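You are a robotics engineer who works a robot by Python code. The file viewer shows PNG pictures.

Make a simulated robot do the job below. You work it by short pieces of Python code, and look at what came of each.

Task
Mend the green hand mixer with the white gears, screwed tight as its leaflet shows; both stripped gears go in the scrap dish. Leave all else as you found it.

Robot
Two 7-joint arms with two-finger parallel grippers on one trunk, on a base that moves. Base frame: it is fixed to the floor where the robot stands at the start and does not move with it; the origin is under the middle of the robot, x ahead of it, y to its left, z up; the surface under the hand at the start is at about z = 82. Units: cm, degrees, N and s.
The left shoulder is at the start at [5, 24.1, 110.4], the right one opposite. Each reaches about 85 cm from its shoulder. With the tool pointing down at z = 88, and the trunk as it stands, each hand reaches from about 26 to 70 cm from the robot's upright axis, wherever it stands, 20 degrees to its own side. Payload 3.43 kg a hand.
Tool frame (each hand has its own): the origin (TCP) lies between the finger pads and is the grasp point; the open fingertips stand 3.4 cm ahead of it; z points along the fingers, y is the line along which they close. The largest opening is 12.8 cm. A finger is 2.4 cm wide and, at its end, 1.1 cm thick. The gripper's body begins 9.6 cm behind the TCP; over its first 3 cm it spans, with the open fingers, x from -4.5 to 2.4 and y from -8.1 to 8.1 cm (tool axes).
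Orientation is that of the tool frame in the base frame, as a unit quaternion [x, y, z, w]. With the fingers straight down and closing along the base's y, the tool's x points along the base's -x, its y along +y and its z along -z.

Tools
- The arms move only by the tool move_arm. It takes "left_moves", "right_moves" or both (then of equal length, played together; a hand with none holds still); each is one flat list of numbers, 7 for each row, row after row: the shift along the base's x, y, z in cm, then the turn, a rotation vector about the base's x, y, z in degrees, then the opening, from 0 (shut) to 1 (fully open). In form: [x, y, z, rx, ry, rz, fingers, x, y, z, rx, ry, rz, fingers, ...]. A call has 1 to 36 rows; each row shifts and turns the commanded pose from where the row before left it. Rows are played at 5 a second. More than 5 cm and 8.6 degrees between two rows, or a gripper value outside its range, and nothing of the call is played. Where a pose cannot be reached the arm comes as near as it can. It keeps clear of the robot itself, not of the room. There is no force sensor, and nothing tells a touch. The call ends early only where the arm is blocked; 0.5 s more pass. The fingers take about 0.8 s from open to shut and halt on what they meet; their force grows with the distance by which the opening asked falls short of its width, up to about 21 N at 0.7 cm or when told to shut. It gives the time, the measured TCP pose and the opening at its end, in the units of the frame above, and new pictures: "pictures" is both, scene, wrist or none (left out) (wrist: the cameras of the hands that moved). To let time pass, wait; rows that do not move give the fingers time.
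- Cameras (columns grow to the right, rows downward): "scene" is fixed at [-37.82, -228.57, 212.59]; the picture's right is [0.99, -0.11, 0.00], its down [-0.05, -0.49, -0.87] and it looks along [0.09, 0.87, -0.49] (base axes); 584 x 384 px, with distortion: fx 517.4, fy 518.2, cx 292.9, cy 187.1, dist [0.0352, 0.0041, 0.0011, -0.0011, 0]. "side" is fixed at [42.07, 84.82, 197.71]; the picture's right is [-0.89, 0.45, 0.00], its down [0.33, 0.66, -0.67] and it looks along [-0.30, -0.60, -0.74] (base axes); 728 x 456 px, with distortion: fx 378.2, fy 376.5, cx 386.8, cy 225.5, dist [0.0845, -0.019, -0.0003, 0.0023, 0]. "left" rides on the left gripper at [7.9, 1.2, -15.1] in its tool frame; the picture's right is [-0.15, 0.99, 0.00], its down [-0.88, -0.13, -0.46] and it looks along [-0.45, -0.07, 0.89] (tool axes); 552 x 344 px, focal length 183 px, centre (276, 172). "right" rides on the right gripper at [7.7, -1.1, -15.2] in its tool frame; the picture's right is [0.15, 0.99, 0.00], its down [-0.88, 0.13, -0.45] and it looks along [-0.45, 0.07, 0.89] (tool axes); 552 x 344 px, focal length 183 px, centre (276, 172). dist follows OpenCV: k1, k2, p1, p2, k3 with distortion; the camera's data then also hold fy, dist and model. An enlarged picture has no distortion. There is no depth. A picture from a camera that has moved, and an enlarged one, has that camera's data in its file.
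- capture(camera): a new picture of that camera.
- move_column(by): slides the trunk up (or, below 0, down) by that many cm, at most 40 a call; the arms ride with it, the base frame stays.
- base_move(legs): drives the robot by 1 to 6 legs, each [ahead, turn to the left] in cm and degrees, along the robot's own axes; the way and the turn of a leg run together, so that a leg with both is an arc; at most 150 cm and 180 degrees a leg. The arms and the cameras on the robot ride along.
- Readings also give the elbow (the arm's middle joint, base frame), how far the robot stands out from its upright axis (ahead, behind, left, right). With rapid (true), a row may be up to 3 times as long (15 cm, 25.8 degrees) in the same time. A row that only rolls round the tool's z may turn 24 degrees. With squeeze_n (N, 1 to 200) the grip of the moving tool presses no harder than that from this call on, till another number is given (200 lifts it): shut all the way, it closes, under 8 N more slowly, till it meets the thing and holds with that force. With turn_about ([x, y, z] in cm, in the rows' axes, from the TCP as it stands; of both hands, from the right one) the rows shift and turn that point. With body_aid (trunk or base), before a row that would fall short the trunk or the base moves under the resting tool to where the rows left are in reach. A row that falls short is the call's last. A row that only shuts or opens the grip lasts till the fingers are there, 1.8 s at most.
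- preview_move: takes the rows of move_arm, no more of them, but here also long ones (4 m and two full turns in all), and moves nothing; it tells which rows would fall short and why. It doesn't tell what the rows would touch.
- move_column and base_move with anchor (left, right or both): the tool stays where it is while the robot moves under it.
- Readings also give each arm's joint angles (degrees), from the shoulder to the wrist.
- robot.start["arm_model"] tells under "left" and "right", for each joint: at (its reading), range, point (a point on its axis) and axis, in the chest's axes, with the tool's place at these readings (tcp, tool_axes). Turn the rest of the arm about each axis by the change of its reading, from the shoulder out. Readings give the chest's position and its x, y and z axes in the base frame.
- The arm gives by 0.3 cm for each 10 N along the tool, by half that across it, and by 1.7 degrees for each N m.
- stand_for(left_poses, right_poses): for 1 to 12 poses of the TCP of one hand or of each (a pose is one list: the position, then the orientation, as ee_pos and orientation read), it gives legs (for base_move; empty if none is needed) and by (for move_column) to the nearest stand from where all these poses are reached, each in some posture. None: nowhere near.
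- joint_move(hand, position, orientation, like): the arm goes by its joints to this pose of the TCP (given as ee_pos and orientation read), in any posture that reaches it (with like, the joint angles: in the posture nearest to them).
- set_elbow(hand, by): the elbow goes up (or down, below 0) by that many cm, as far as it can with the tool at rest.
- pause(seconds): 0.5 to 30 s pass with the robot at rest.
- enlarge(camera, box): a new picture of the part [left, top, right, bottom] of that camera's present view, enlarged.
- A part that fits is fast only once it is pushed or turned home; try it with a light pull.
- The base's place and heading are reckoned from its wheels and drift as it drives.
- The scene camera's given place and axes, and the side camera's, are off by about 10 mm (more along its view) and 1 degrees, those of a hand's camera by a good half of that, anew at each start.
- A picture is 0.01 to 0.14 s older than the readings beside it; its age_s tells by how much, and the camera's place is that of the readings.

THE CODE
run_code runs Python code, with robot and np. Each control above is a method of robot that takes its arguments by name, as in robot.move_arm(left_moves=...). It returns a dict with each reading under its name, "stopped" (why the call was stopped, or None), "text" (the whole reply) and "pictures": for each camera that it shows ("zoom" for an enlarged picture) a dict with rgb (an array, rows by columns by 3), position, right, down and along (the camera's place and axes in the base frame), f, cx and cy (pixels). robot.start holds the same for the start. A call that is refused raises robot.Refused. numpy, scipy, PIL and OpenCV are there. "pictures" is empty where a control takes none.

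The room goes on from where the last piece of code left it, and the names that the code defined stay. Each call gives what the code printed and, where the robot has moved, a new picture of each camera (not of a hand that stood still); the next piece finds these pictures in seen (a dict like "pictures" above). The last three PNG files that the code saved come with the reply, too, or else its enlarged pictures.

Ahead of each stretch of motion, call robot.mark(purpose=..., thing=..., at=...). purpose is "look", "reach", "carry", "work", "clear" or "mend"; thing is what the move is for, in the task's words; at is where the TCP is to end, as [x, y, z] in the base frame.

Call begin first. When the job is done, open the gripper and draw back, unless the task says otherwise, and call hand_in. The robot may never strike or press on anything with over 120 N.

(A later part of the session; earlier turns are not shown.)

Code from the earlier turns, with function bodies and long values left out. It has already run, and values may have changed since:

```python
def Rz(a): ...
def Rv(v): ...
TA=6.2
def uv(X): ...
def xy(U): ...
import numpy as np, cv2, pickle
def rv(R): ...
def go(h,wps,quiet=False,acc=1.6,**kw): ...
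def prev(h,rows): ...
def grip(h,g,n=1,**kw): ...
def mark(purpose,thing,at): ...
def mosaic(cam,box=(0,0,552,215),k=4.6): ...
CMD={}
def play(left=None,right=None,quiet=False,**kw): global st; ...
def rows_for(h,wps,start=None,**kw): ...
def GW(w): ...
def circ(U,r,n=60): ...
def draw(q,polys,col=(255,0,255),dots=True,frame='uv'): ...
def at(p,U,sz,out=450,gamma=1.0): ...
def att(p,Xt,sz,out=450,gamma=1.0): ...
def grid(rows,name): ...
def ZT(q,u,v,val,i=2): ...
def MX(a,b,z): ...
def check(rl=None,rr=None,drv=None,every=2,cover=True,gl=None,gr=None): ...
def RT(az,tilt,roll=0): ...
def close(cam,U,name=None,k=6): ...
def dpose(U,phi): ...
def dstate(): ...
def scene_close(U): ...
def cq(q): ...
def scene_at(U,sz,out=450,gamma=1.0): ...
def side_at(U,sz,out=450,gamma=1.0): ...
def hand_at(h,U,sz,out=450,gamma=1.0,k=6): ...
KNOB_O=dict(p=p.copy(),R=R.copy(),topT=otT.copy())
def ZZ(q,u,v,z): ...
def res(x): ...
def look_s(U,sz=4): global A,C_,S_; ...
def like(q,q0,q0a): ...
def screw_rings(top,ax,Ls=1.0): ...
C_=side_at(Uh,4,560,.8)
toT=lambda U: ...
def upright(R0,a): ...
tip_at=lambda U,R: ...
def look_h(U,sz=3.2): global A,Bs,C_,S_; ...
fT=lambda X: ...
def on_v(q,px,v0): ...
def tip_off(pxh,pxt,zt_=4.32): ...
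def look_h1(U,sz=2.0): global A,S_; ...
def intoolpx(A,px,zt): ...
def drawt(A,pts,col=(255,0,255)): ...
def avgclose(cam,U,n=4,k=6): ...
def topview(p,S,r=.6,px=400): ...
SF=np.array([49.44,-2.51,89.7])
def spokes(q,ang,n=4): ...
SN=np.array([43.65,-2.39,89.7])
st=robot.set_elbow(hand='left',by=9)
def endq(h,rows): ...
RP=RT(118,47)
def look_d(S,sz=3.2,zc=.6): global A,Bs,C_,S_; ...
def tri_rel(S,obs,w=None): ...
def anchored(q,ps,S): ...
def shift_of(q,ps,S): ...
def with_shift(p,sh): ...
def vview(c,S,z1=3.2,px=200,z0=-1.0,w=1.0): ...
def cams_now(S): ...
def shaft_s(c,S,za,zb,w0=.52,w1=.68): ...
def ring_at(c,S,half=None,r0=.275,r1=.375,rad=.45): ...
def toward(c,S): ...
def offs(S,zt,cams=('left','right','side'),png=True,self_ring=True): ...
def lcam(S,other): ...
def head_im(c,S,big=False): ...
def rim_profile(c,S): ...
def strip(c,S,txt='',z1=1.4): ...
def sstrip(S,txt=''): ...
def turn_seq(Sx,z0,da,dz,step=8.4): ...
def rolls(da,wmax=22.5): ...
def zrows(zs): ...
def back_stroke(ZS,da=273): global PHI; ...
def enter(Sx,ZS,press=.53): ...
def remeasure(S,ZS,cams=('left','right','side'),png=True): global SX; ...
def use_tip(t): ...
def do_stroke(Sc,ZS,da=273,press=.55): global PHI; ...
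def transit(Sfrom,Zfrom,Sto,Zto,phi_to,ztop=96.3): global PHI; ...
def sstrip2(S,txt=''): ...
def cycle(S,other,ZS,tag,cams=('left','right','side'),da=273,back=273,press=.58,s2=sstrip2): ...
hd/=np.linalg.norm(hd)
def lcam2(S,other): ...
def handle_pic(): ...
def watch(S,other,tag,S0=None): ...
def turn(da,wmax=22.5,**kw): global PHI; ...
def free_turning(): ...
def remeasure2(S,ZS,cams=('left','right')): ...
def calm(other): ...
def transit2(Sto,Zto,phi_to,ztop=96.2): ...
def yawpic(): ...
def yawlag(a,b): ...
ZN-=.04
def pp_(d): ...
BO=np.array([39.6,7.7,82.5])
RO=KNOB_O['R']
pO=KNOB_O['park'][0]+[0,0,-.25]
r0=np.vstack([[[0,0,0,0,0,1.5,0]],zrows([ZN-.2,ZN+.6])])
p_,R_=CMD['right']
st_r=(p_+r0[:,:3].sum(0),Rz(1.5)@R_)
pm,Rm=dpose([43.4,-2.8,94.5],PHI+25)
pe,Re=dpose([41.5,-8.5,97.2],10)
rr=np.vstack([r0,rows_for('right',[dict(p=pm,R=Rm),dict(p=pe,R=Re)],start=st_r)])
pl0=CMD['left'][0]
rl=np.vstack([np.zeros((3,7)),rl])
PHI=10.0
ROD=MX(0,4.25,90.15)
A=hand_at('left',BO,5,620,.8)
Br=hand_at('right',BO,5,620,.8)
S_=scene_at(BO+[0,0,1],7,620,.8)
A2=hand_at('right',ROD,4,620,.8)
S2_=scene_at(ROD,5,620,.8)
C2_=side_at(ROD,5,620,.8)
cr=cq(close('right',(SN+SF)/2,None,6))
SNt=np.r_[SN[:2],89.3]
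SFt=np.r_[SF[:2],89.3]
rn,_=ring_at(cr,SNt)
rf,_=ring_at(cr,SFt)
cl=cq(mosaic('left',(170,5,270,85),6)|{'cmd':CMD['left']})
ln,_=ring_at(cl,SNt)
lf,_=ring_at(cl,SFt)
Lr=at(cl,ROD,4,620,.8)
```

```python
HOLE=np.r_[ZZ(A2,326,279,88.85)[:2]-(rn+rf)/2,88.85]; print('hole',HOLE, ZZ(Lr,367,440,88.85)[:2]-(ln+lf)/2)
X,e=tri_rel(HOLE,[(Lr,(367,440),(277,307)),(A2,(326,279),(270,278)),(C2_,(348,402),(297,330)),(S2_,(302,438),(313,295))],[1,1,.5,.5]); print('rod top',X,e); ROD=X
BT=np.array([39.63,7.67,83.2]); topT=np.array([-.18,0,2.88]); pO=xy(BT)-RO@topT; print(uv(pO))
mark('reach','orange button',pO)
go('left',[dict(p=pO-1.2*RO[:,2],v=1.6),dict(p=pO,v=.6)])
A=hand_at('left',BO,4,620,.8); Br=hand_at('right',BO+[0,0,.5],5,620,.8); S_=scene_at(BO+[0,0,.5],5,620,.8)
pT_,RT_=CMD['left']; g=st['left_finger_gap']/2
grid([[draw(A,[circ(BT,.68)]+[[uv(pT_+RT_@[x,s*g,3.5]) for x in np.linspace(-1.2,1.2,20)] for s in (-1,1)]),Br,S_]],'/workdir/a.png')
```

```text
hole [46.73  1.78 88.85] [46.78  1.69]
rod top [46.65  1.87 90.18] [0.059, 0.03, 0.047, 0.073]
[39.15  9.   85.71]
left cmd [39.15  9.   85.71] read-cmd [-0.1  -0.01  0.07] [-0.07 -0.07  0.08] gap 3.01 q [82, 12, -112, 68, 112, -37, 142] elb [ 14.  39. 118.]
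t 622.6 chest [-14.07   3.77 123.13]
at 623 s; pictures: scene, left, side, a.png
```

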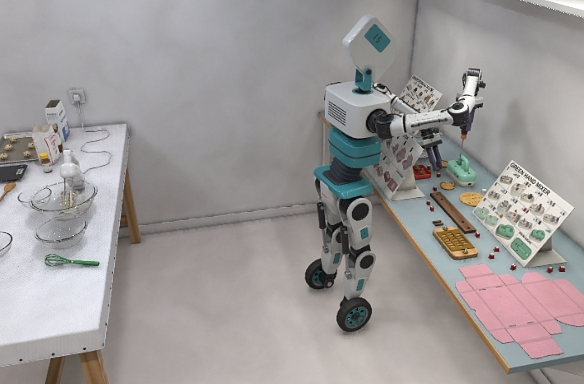

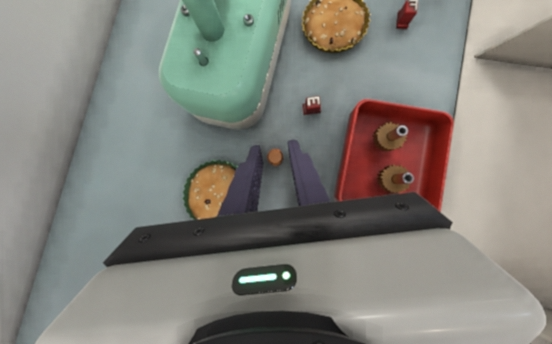

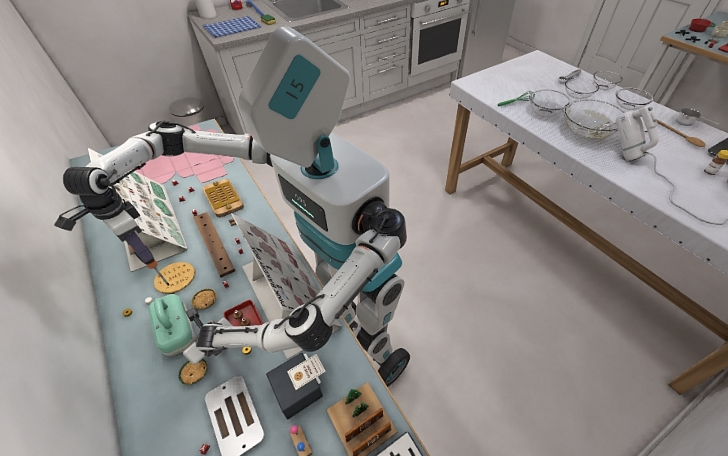

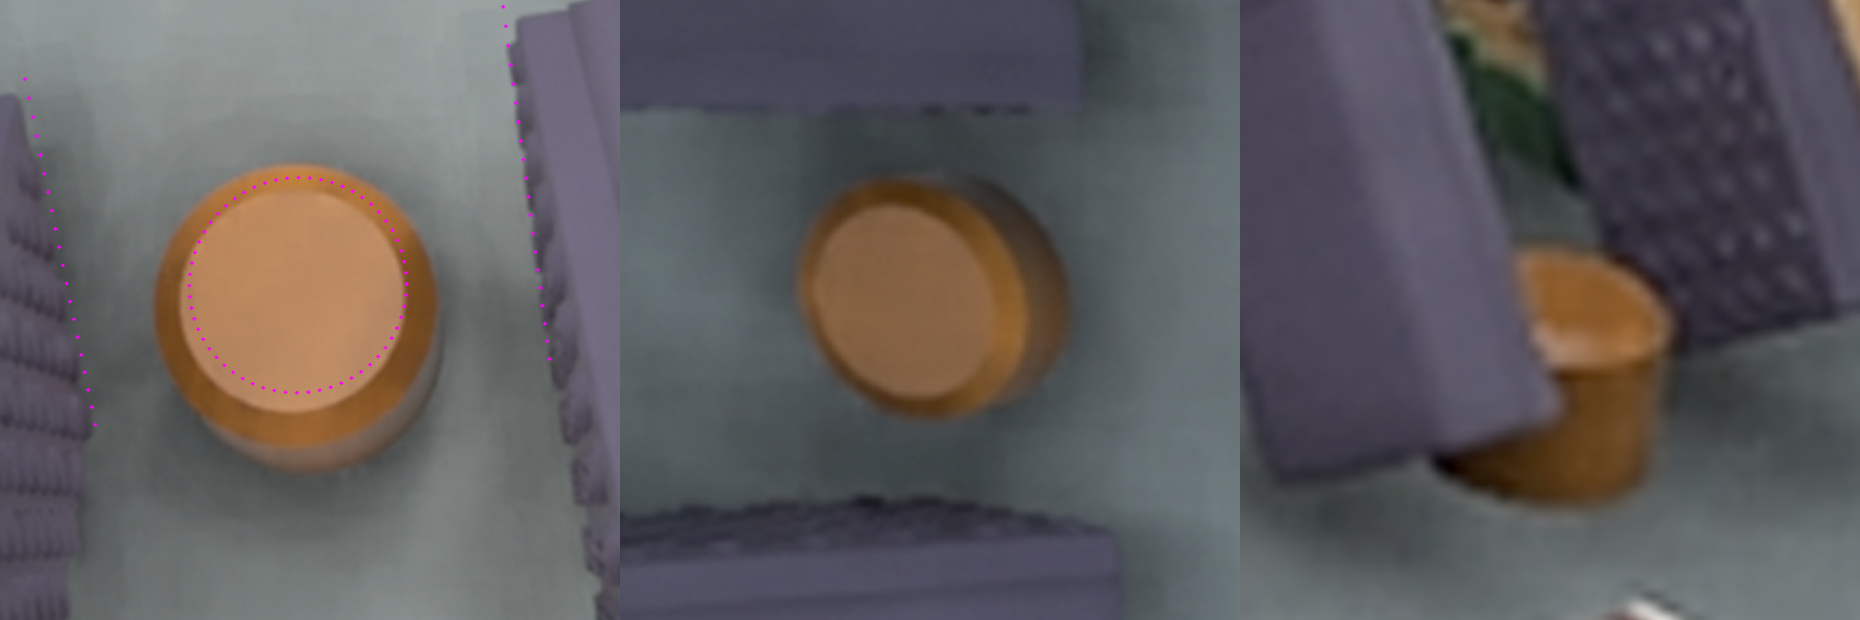

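```python
A_before=A
grip('left',0)
A=hand_at('left',BO,4,620,.8); Br=hand_at('right',BO+[0,0,.5],5,620,.8); S_=scene_at(BO+[0,0,.5],5,620,.8)
grid([[draw(A,[circ(BT,.68)]),Br,S_]],'/workdir/a.png')
```

```text
left cmd [39.15  9.   85.71] read-cmd [-0.11 -0.01  0.05] [-0.07 -0.07  0.08] gap 1.68 q [82, 12, -112, 68, 112, -37, 142] elb [ 14.  39. 118.]
t 623.4 chest [-14.07   3.77 123.13]
at 623 s; pictures: scene, left, side, a.png
```

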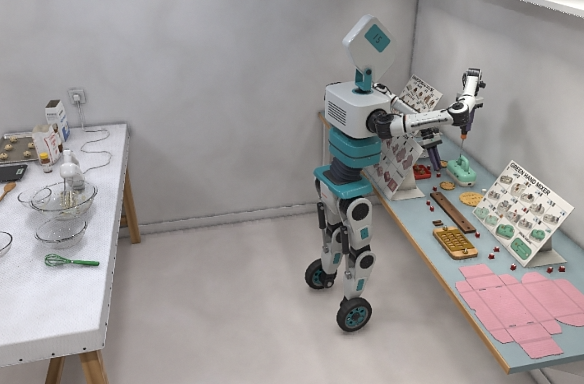

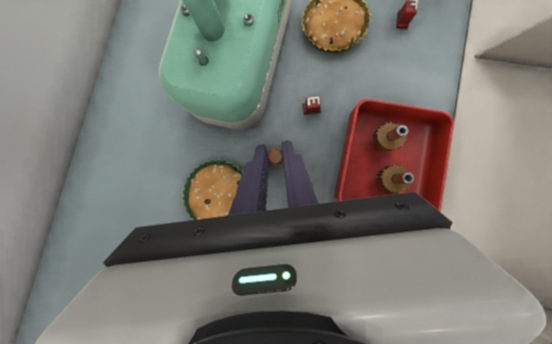

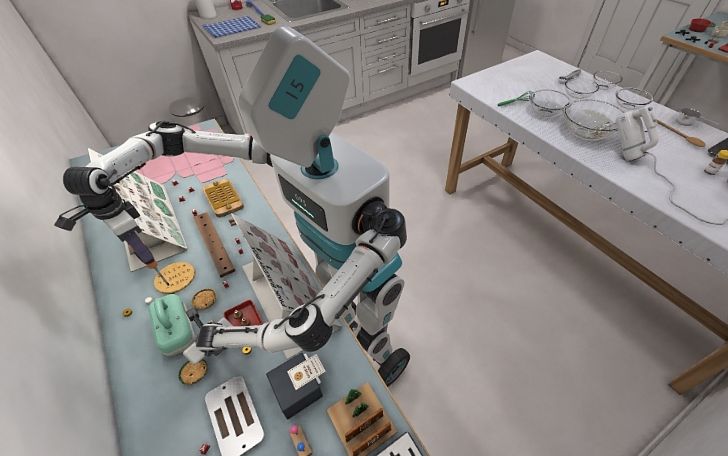

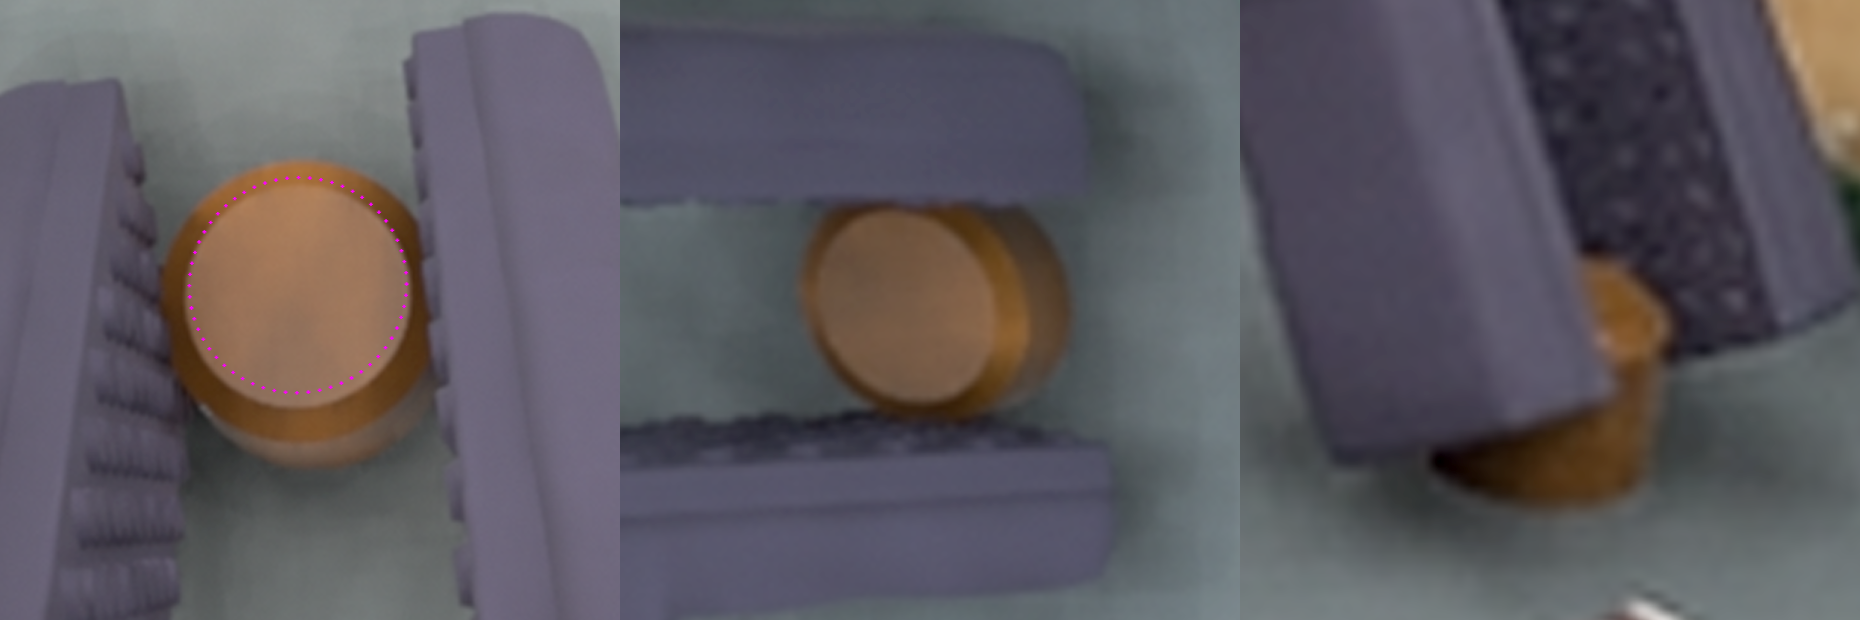

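```python
pT_,RT_=CMD['left']; top=ZZ(A,298,296,83.15); topT=RT_.T@(xy(top)-pT_); print(top,topT)
TOPPIC=att(close('left',BO,None,6),topT,3.2,620,.8)
RO2=RT(105,33); ph=xy(ROD+[0,0,1.5+.5])-RO2@topT; print(uv(ph))
rl=rows_for('left',[dict(p=pT_+[0,0,7.5]+Rz(TA)@[.3,0,0],b=2.5),dict(p=ph+[0,0,1.3]+Rz(TA)@[-.6,1.6,0],R=RO2,b=1.2,v=3),dict(p=ph,v=1.0)])
q=check(rl,None,drv='right',every=2,gr=3,gl=1.7); prev('left',rl)
p_,R_=CMD['left']
for i,r in enumerate(rl):
    p_=p_+r[:3]; R_=Rv(r[3:6])@R_; print(i,'foot',(uv(p_+R_@topT)-[0,0,1.5]).round(1),end=' ')
```

```text
[39.62  7.73 83.15] [-0.26 -0.01  2.89]
[46.29  3.17 94.75]
0 L [39.  9. 87.] R [ 41.  -9. 116.] L-R 14.3 leaflets 5.9 16.5 mixer 1.7 4.6 q7 143 41
2 L [40.  9. 93.] R [ 41.  -9. 116.] L-R 12.8 leaflets 8.9 16.5 mixer 2.1 4.6 q7 145 41
4 L [44.  6. 95.] R [ 41.  -9. 116.] L-R 8.9 leaflets 7.9 16.5 mixer 3.0 4.6 q7 133 41
6 L [46.  4. 95.] R [ 41.  -9. 116.] L-R 7.2 leaflets 5.3 16.5 mixer 1.0 4.6 q7 127 41
7 L [46.  3. 95.] R [ 41.  -9. 116.] L-R 6.8 leaflets 4.9 16.5 mixer 0.3 4.6 q7 126 41
every row is in reach
0 foot [39.7  7.7 82.8] 1 foot [39.8  7.7 85.6] 2 foot [40.4  7.4 88.8] 3 foot [42.4  6.  90.3] 4 foot [44.6  4.5 91.3] 5 foot [46.   3.3 91.7] 6 foot [46.4  2.5 91.2] 7 foot [46.7  1.9 90.7]
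at 623 s; pictures: scene, side, 3194_zoom.png, 3195_zoom.png
```

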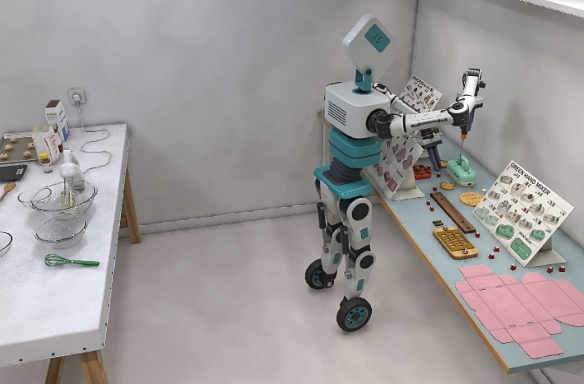

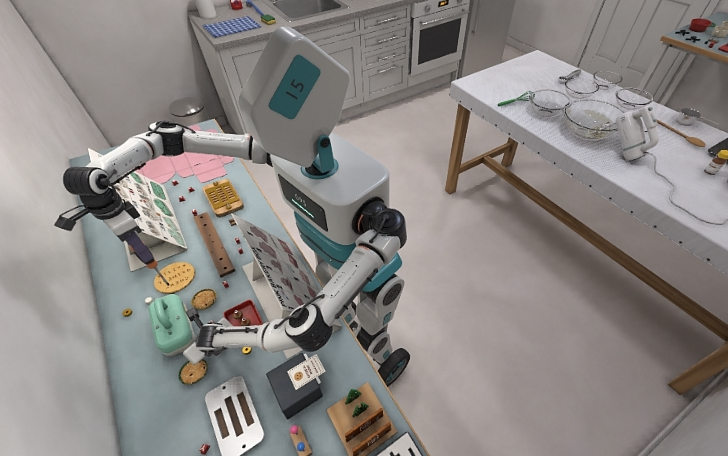

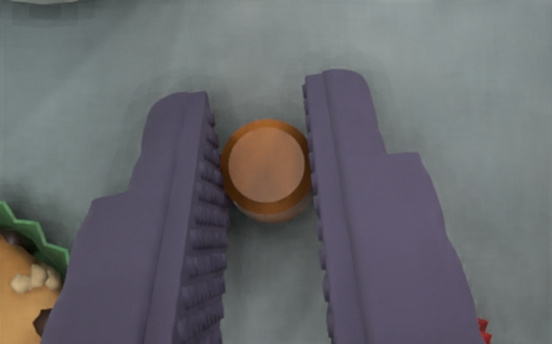

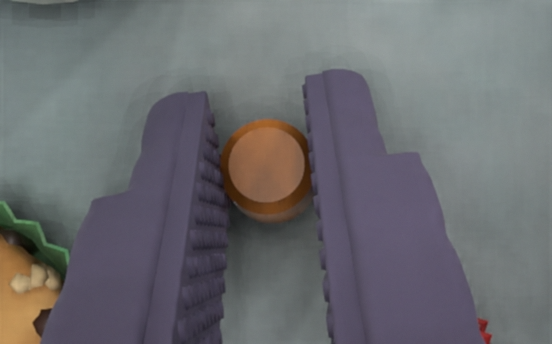

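```python
ph1=ph+Rz(TA)@[-.05,.2,0]
rl=rows_for('left',[dict(p=pT_+[0,0,8.6]+Rz(TA)@[.3,0,0],b=2.5),dict(p=ph+[0,0,1.3]+Rz(TA)@[-.6,1.9,0],R=RO2,b=1.0,v=3),dict(p=ph1,v=.8)])
mark('carry','orange button',ph+[0,0,-1.6])
play(left=rl)
def look_o():
    global A,Aw,Br,S_,C_,cl
    cl=cq(mosaic('left',(215,85,345,185),6)|{'cmd':CMD['left']})
    Aw=at(cl,MX(0,2.6,89.5),9.5,700,.8); Br=hand_at('right',ROD+[0,0,.8],5,420,.8); S_=scene_at(ROD+[0,0,.5],5,420,.8); C_=side_at(ROD+[0,0,.5],6,420,.8)
    grid([[Aw,Br,S_,C_]],'/workdir/a.png')
    ln,m1=ring_at(cl,SNt); lf,m2=ring_at(cl,SFt); print('rings',ln.round(2),round(m1,2),lf.round(2),round(m2,2)); return ln,lf
ln,lf=look_o()
```

```text
left cmd [46.24  3.37 94.75] read-cmd [-0.01 -0.02 -0.14] [-0.13  0.2   0.16] gap 1.68 q [84, -7, -101, 35, 122, -58, 126] elb [ 16.  29. 120.]
t 625.6 chest [-14.07   3.75 123.11] 
rings [ 0.13 -0.01] 2.67 [ 0.16 -0.04] 2.65
at 626 s; pictures: scene, left, side, a.png
```

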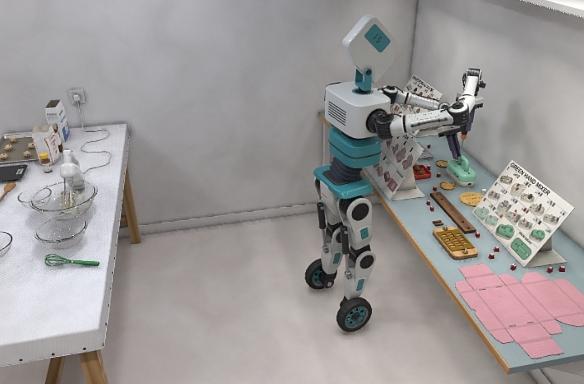

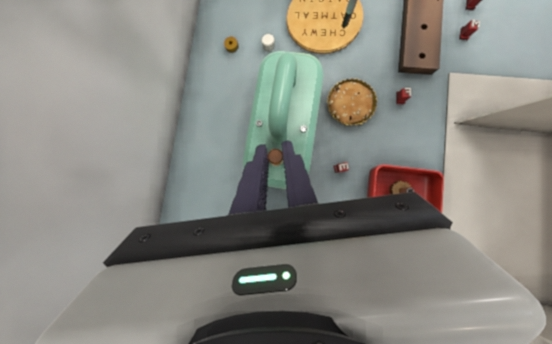

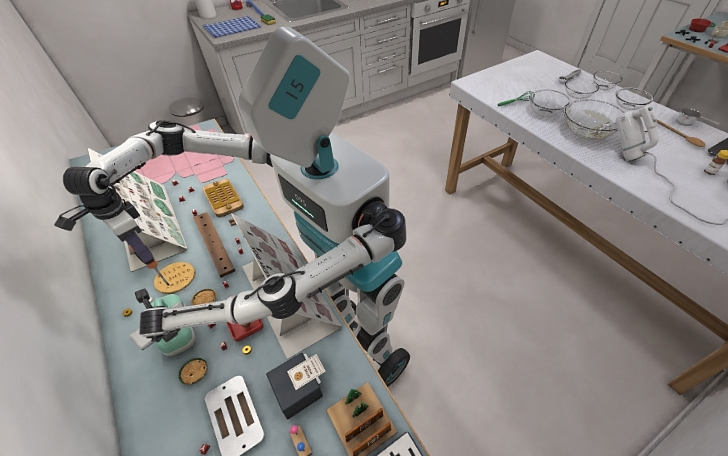

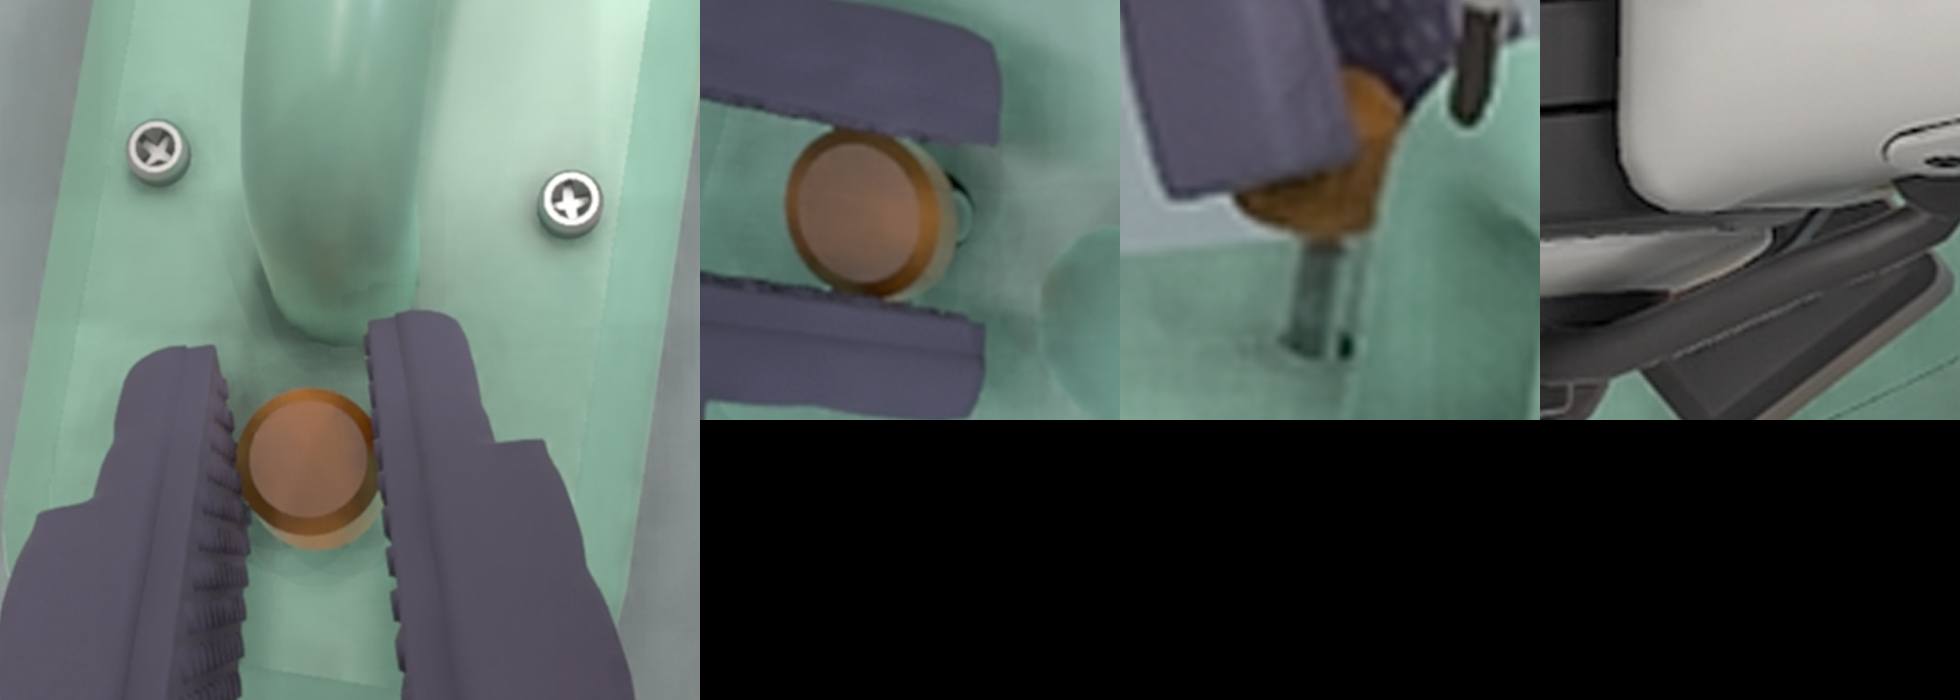

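```python
pT_,RT_=CMD['left']
t_=ZT(Aw,308,458,topT[2]); print('top in tool',t_, 'cmd',uv(pT_+RT_@t_))
rodc=ROD[:2]+(ln+lf)/2; print('rod in left cmd frame',rodc,'need',rodc-uv(pT_+RT_@t_)[:2])
for z in (91.95,92.05,92.15): print(z,'need by right cam',ZZ(A2,270,278,90.18)[:2]-ZZ(Br,161,212,z)[:2])
Ssh=shift_of(S2_,(313,295),ROD); cs=with_shift(scene_close(ROD),Ssh)
v=vview(cs,ROD,z1=2.6,px=150,z0=-1.6,w=1.6); print(v['n']); 
cs0=with_shift(S2_,Ssh); v0=vview(cs0,ROD,z1=2.6,px=150,z0=-1.6,w=1.6)
grid([[v0,v,att(close('left',ROD+[0,0,2],None,6),topT,3.2,620,.8),]],'/workdir/a.png')
```

```text
top in tool [-0.25 -0.01  2.89] cmd [46.61  2.06 92.19]
rod in left cmd frame [46.8   1.84] need [ 0.19 -0.22]
91.95 need by right cam [ 0.17 -0.22]
92.05 need by right cam [ 0.17 -0.2 ]
92.15 need by right cam [ 0.16 -0.18]
[ 0.85 -0.53]
at 626 s; pictures: a.png
```

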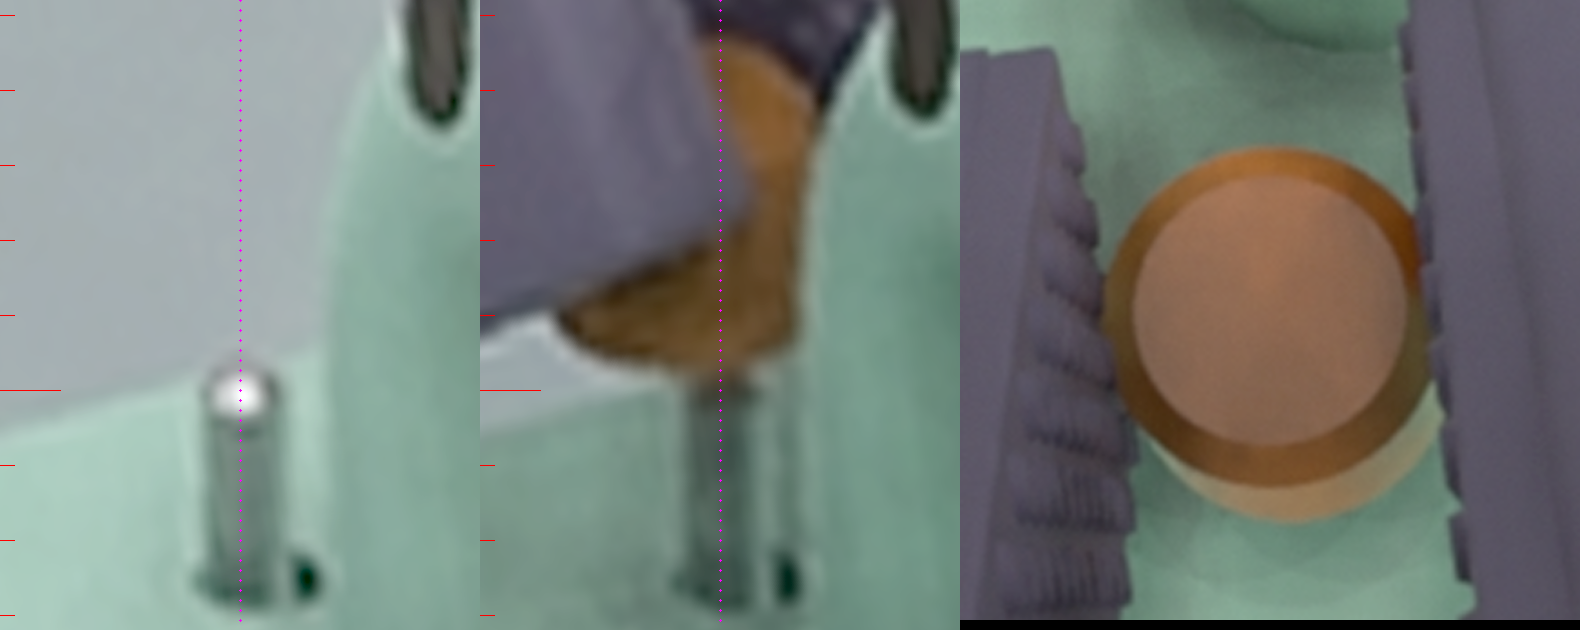

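```python
dd=Rz(TA)@np.array([.17,-.2,0])
play(left=[np.r_[dd*.6+[0,0,-.1],0,0,0,0],np.r_[dd*.4+[0,0,-.16],0,0,0,0],np.zeros(7)])
ln,lf=look_o()
pT_,RT_=CMD['left']; rodc=ROD[:2]+(ln+lf)/2; print('need',rodc-uv(pT_+RT_@t_)[:2])
cs=with_shift(scene_close(ROD),Ssh); v=vview(cs,ROD,z1=2.6,px=150,z0=-1.6,w=1.6)
Br=hand_at('right',ROD+[0,0,1.6],3,620,.8)
grid([[v,draw(Br,[circ(np.r_[ZZ(A2,270,278,90.18)[:2],91.8],.7)])]],'/workdir/b.png')
```

```text
left cmd [46.41  3.17 94.49] read-cmd [-0.15  0.02 -0.05] [-0.13  0.2   0.16] gap 1.68 q [84, -8, -100, 33, 122, -58, 125] elb [ 17.  29. 120.]
t 626.2 chest [-14.07   3.77 123.11] 
rings [ 0.11 -0.04] 2.73 [ 0.12 -0.07] 2.67
need [-0.02 -0.05]
at 626 s; pictures: scene, side, a.png, b.png
```

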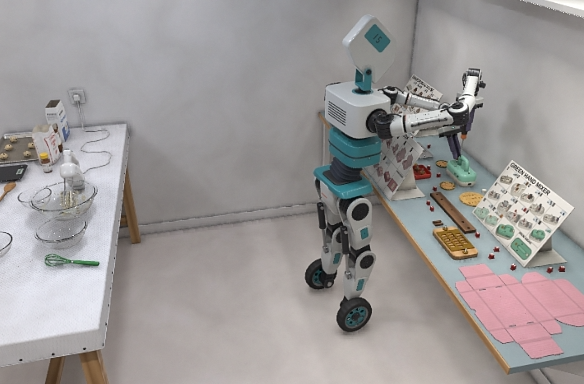

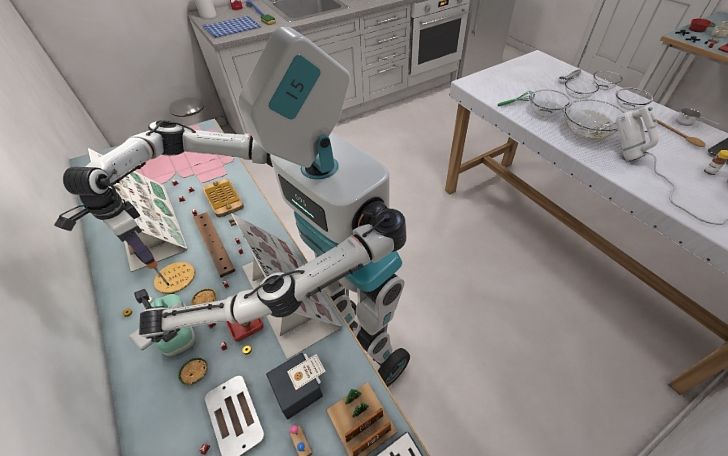

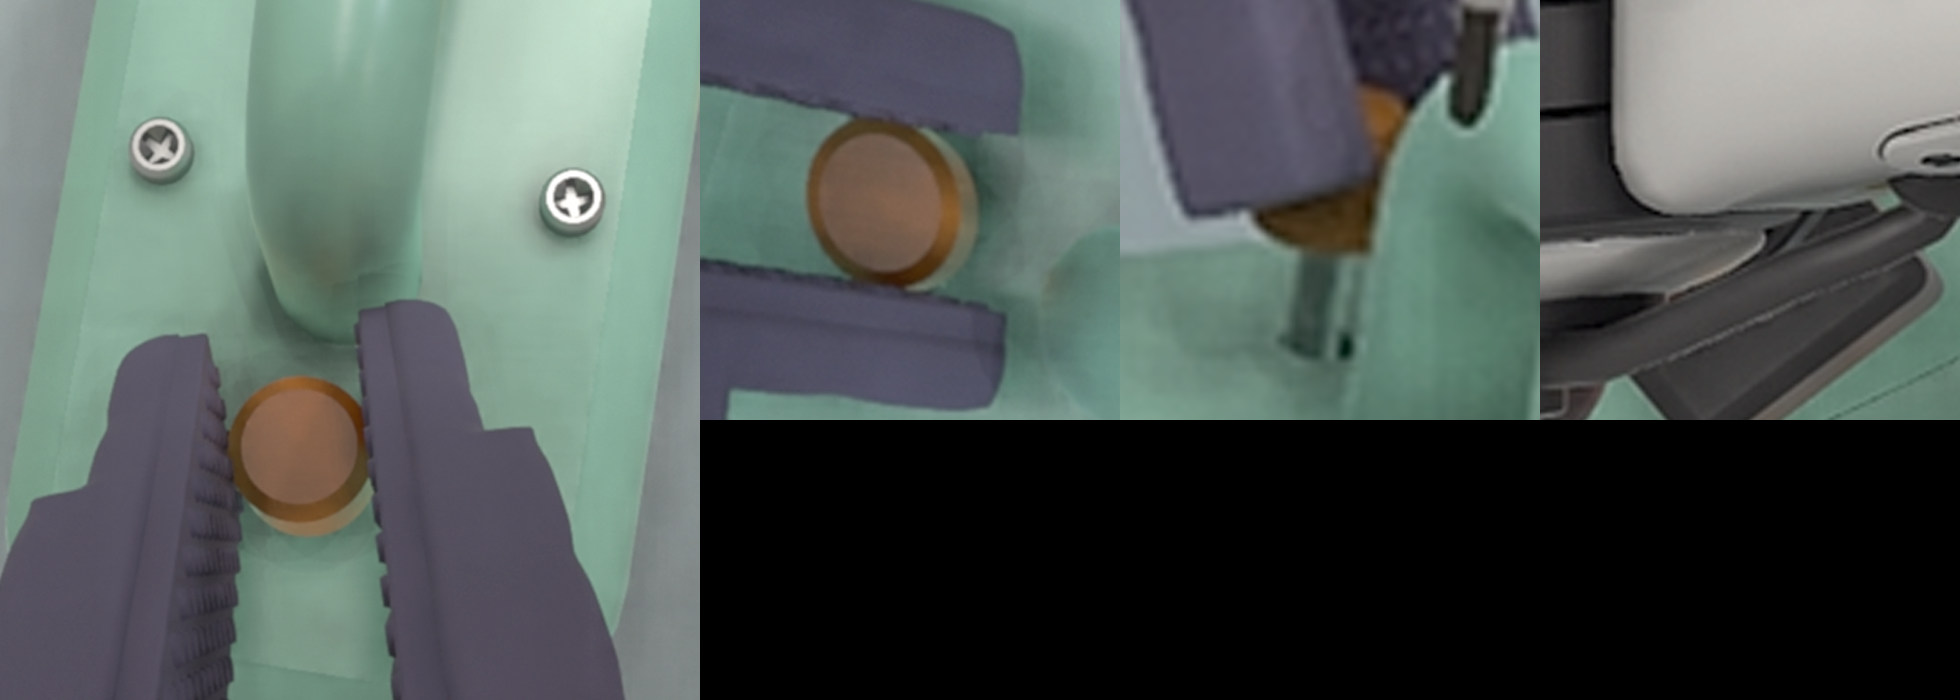

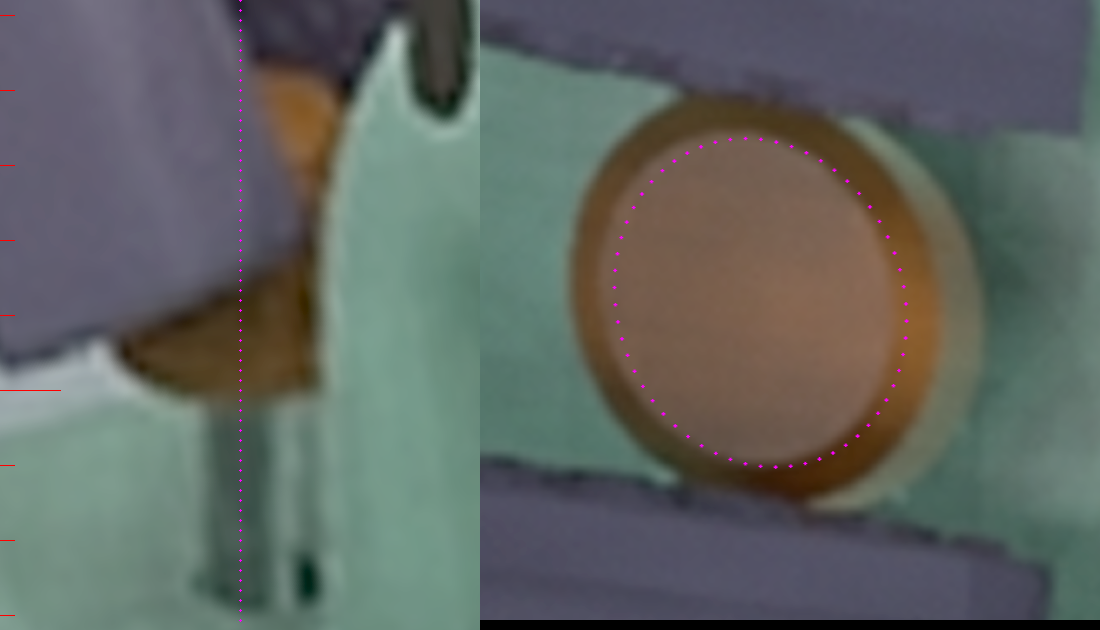

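```python
dd=Rz(TA)@np.array([-.02,-.04,0])
mark('work','orange button',CMD['left'][0]+[0,0,-1.4])
play(left=[np.r_[dd+[0,0,-.15],0,0,0,0],[0,0,-.25,0,0,0,0],[0,0,-.25,0,0,0,0],[0,0,-.25,0,0,0,0],np.zeros(7)])
OS=[]
def look_o2(tag=''):
    cs=with_shift(scene_close(ROD),Ssh); v=vview(cs,ROD,z1=2.0,px=130,z0=-2.0,w=1.6); cv2.putText(v['rgb'],tag,(20,20),0,.7,(255,255,0),2)
    a=att(close('left',uv(CMD['left'][0]+CMD['left'][1]@topT),None,6),topT,3.2,416,.8)
    OS.append({'rgb':np.vstack([v['rgb'][:,:416],a['rgb']])}); grid([OS[-4:]],'/workdir/a.png')
look_o2('1')
```

```text
left cmd [46.39  3.13 93.59] read-cmd [-0.03 -0.06  0.02] [-0.02  0.1   0.1 ] gap 1.68 q [83, -9, -100, 32, 122, -58, 124] elb [ 16.  28. 119.]
t 627.5 chest [-14.07   3.77 123.11]
at 627 s; pictures: scene, left, side, a.png
```

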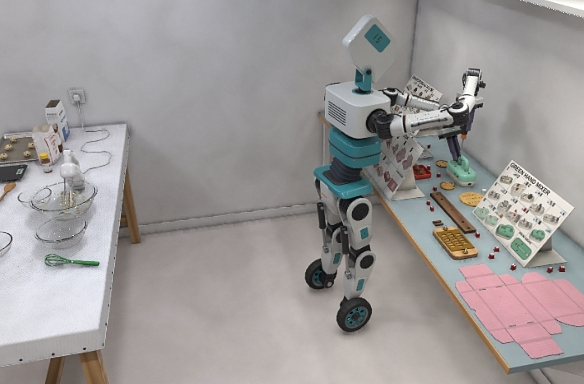

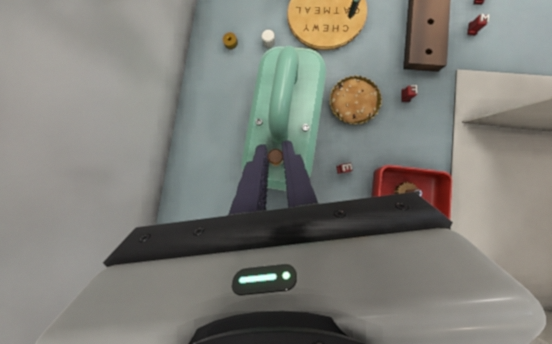

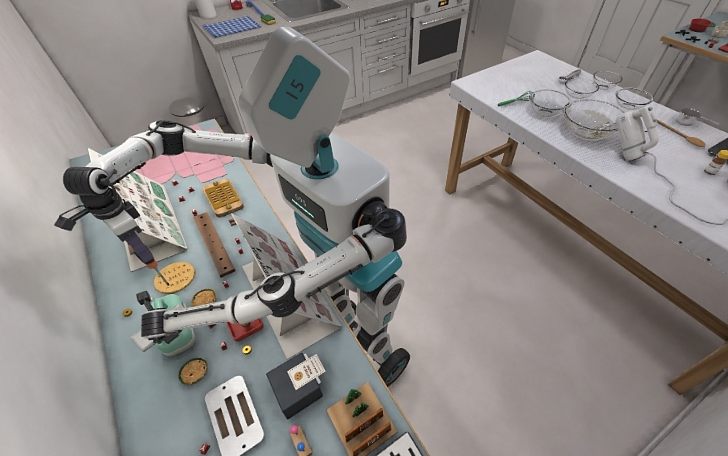

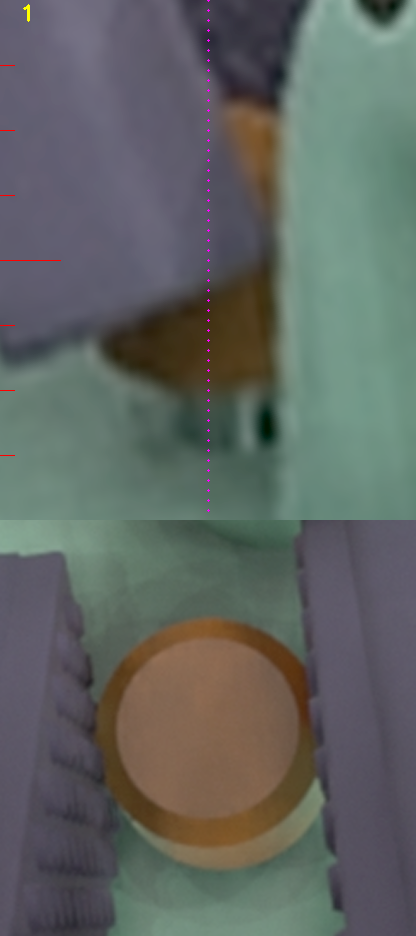

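```python
hd2=RO2[:,2].copy(); hd2[2]=0; hd2/=np.linalg.norm(hd2)
play(left=[[0,0,-.22,0,0,0,0],[0,0,-.22,0,0,0,0],np.zeros(7)]); look_o2('2')
play(left=[np.r_[.05*hd2+[0,0,-.2],0,0,0,0]]*3+[np.zeros(7)]); look_o2('3')
```

```text
left cmd [46.39  3.13 93.15] read-cmd [-0.07 -0.05  0.11] [-0.2   0.11  0.18] gap 1.68 q [82, -9, -100, 32, 121, -58, 123] elb [ 16.  28. 119.]
t 628.1 chest [-14.09   3.77 123.11] 
left cmd [46.43  2.99 92.55] read-cmd [0.07 0.09 0.48] [-0.36 -0.08  0.15] gap 1.68 q [82, -10, -100, 30, 122, -58, 122] elb [ 17.  28. 118.]
t 629.0 chest [-14.34   3.76 123.29]
at 629 s; pictures: scene, left, side, a.png
```

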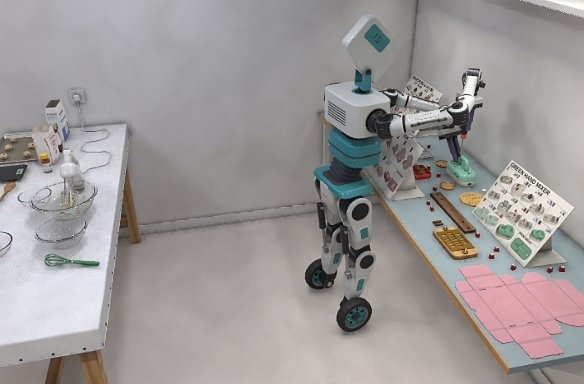

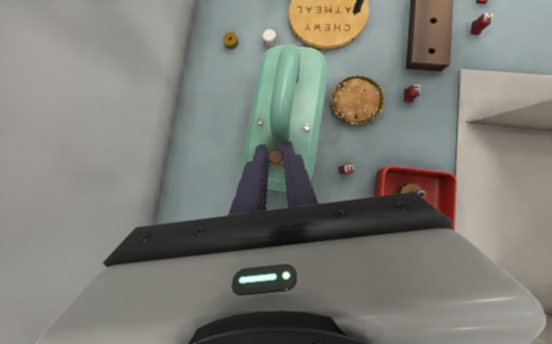

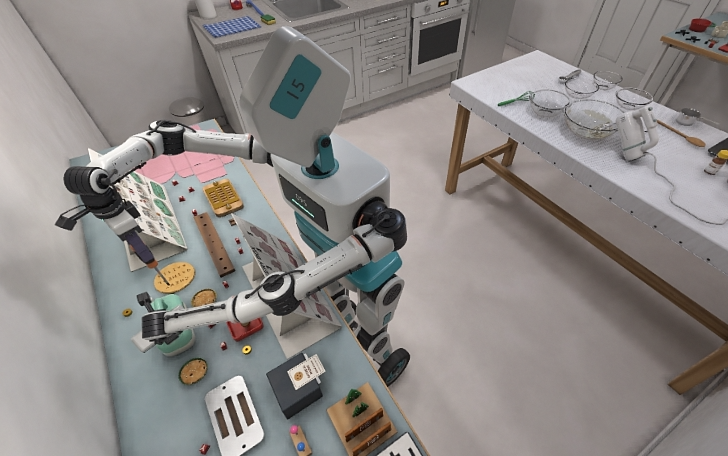

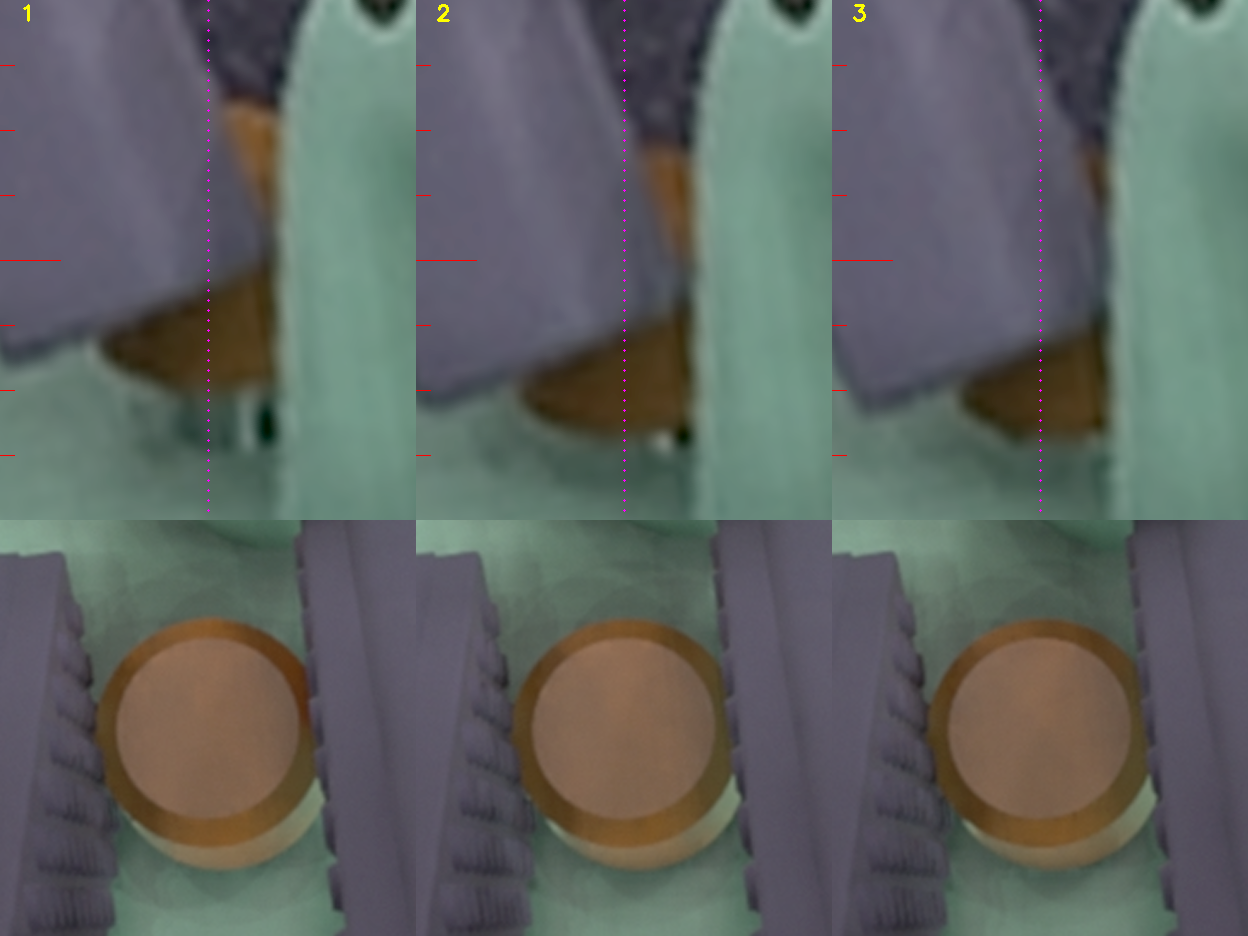

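```python
play(left=[[0,0,-.16,0,0,0,0]]*2+[np.zeros(7)]); look_o2('4')
```

```text
left cmd [46.43  2.99 92.23] read-cmd [ 0.04 -0.01  0.76] [-0.69 -0.13  0.07] gap 1.68 q [82, -10, -100, 29, 122, -58, 122] elb [ 16.  28. 119.]
t 629.8 chest [-14.4    3.7  123.07]
at 630 s; pictures: scene, side, a.png
```

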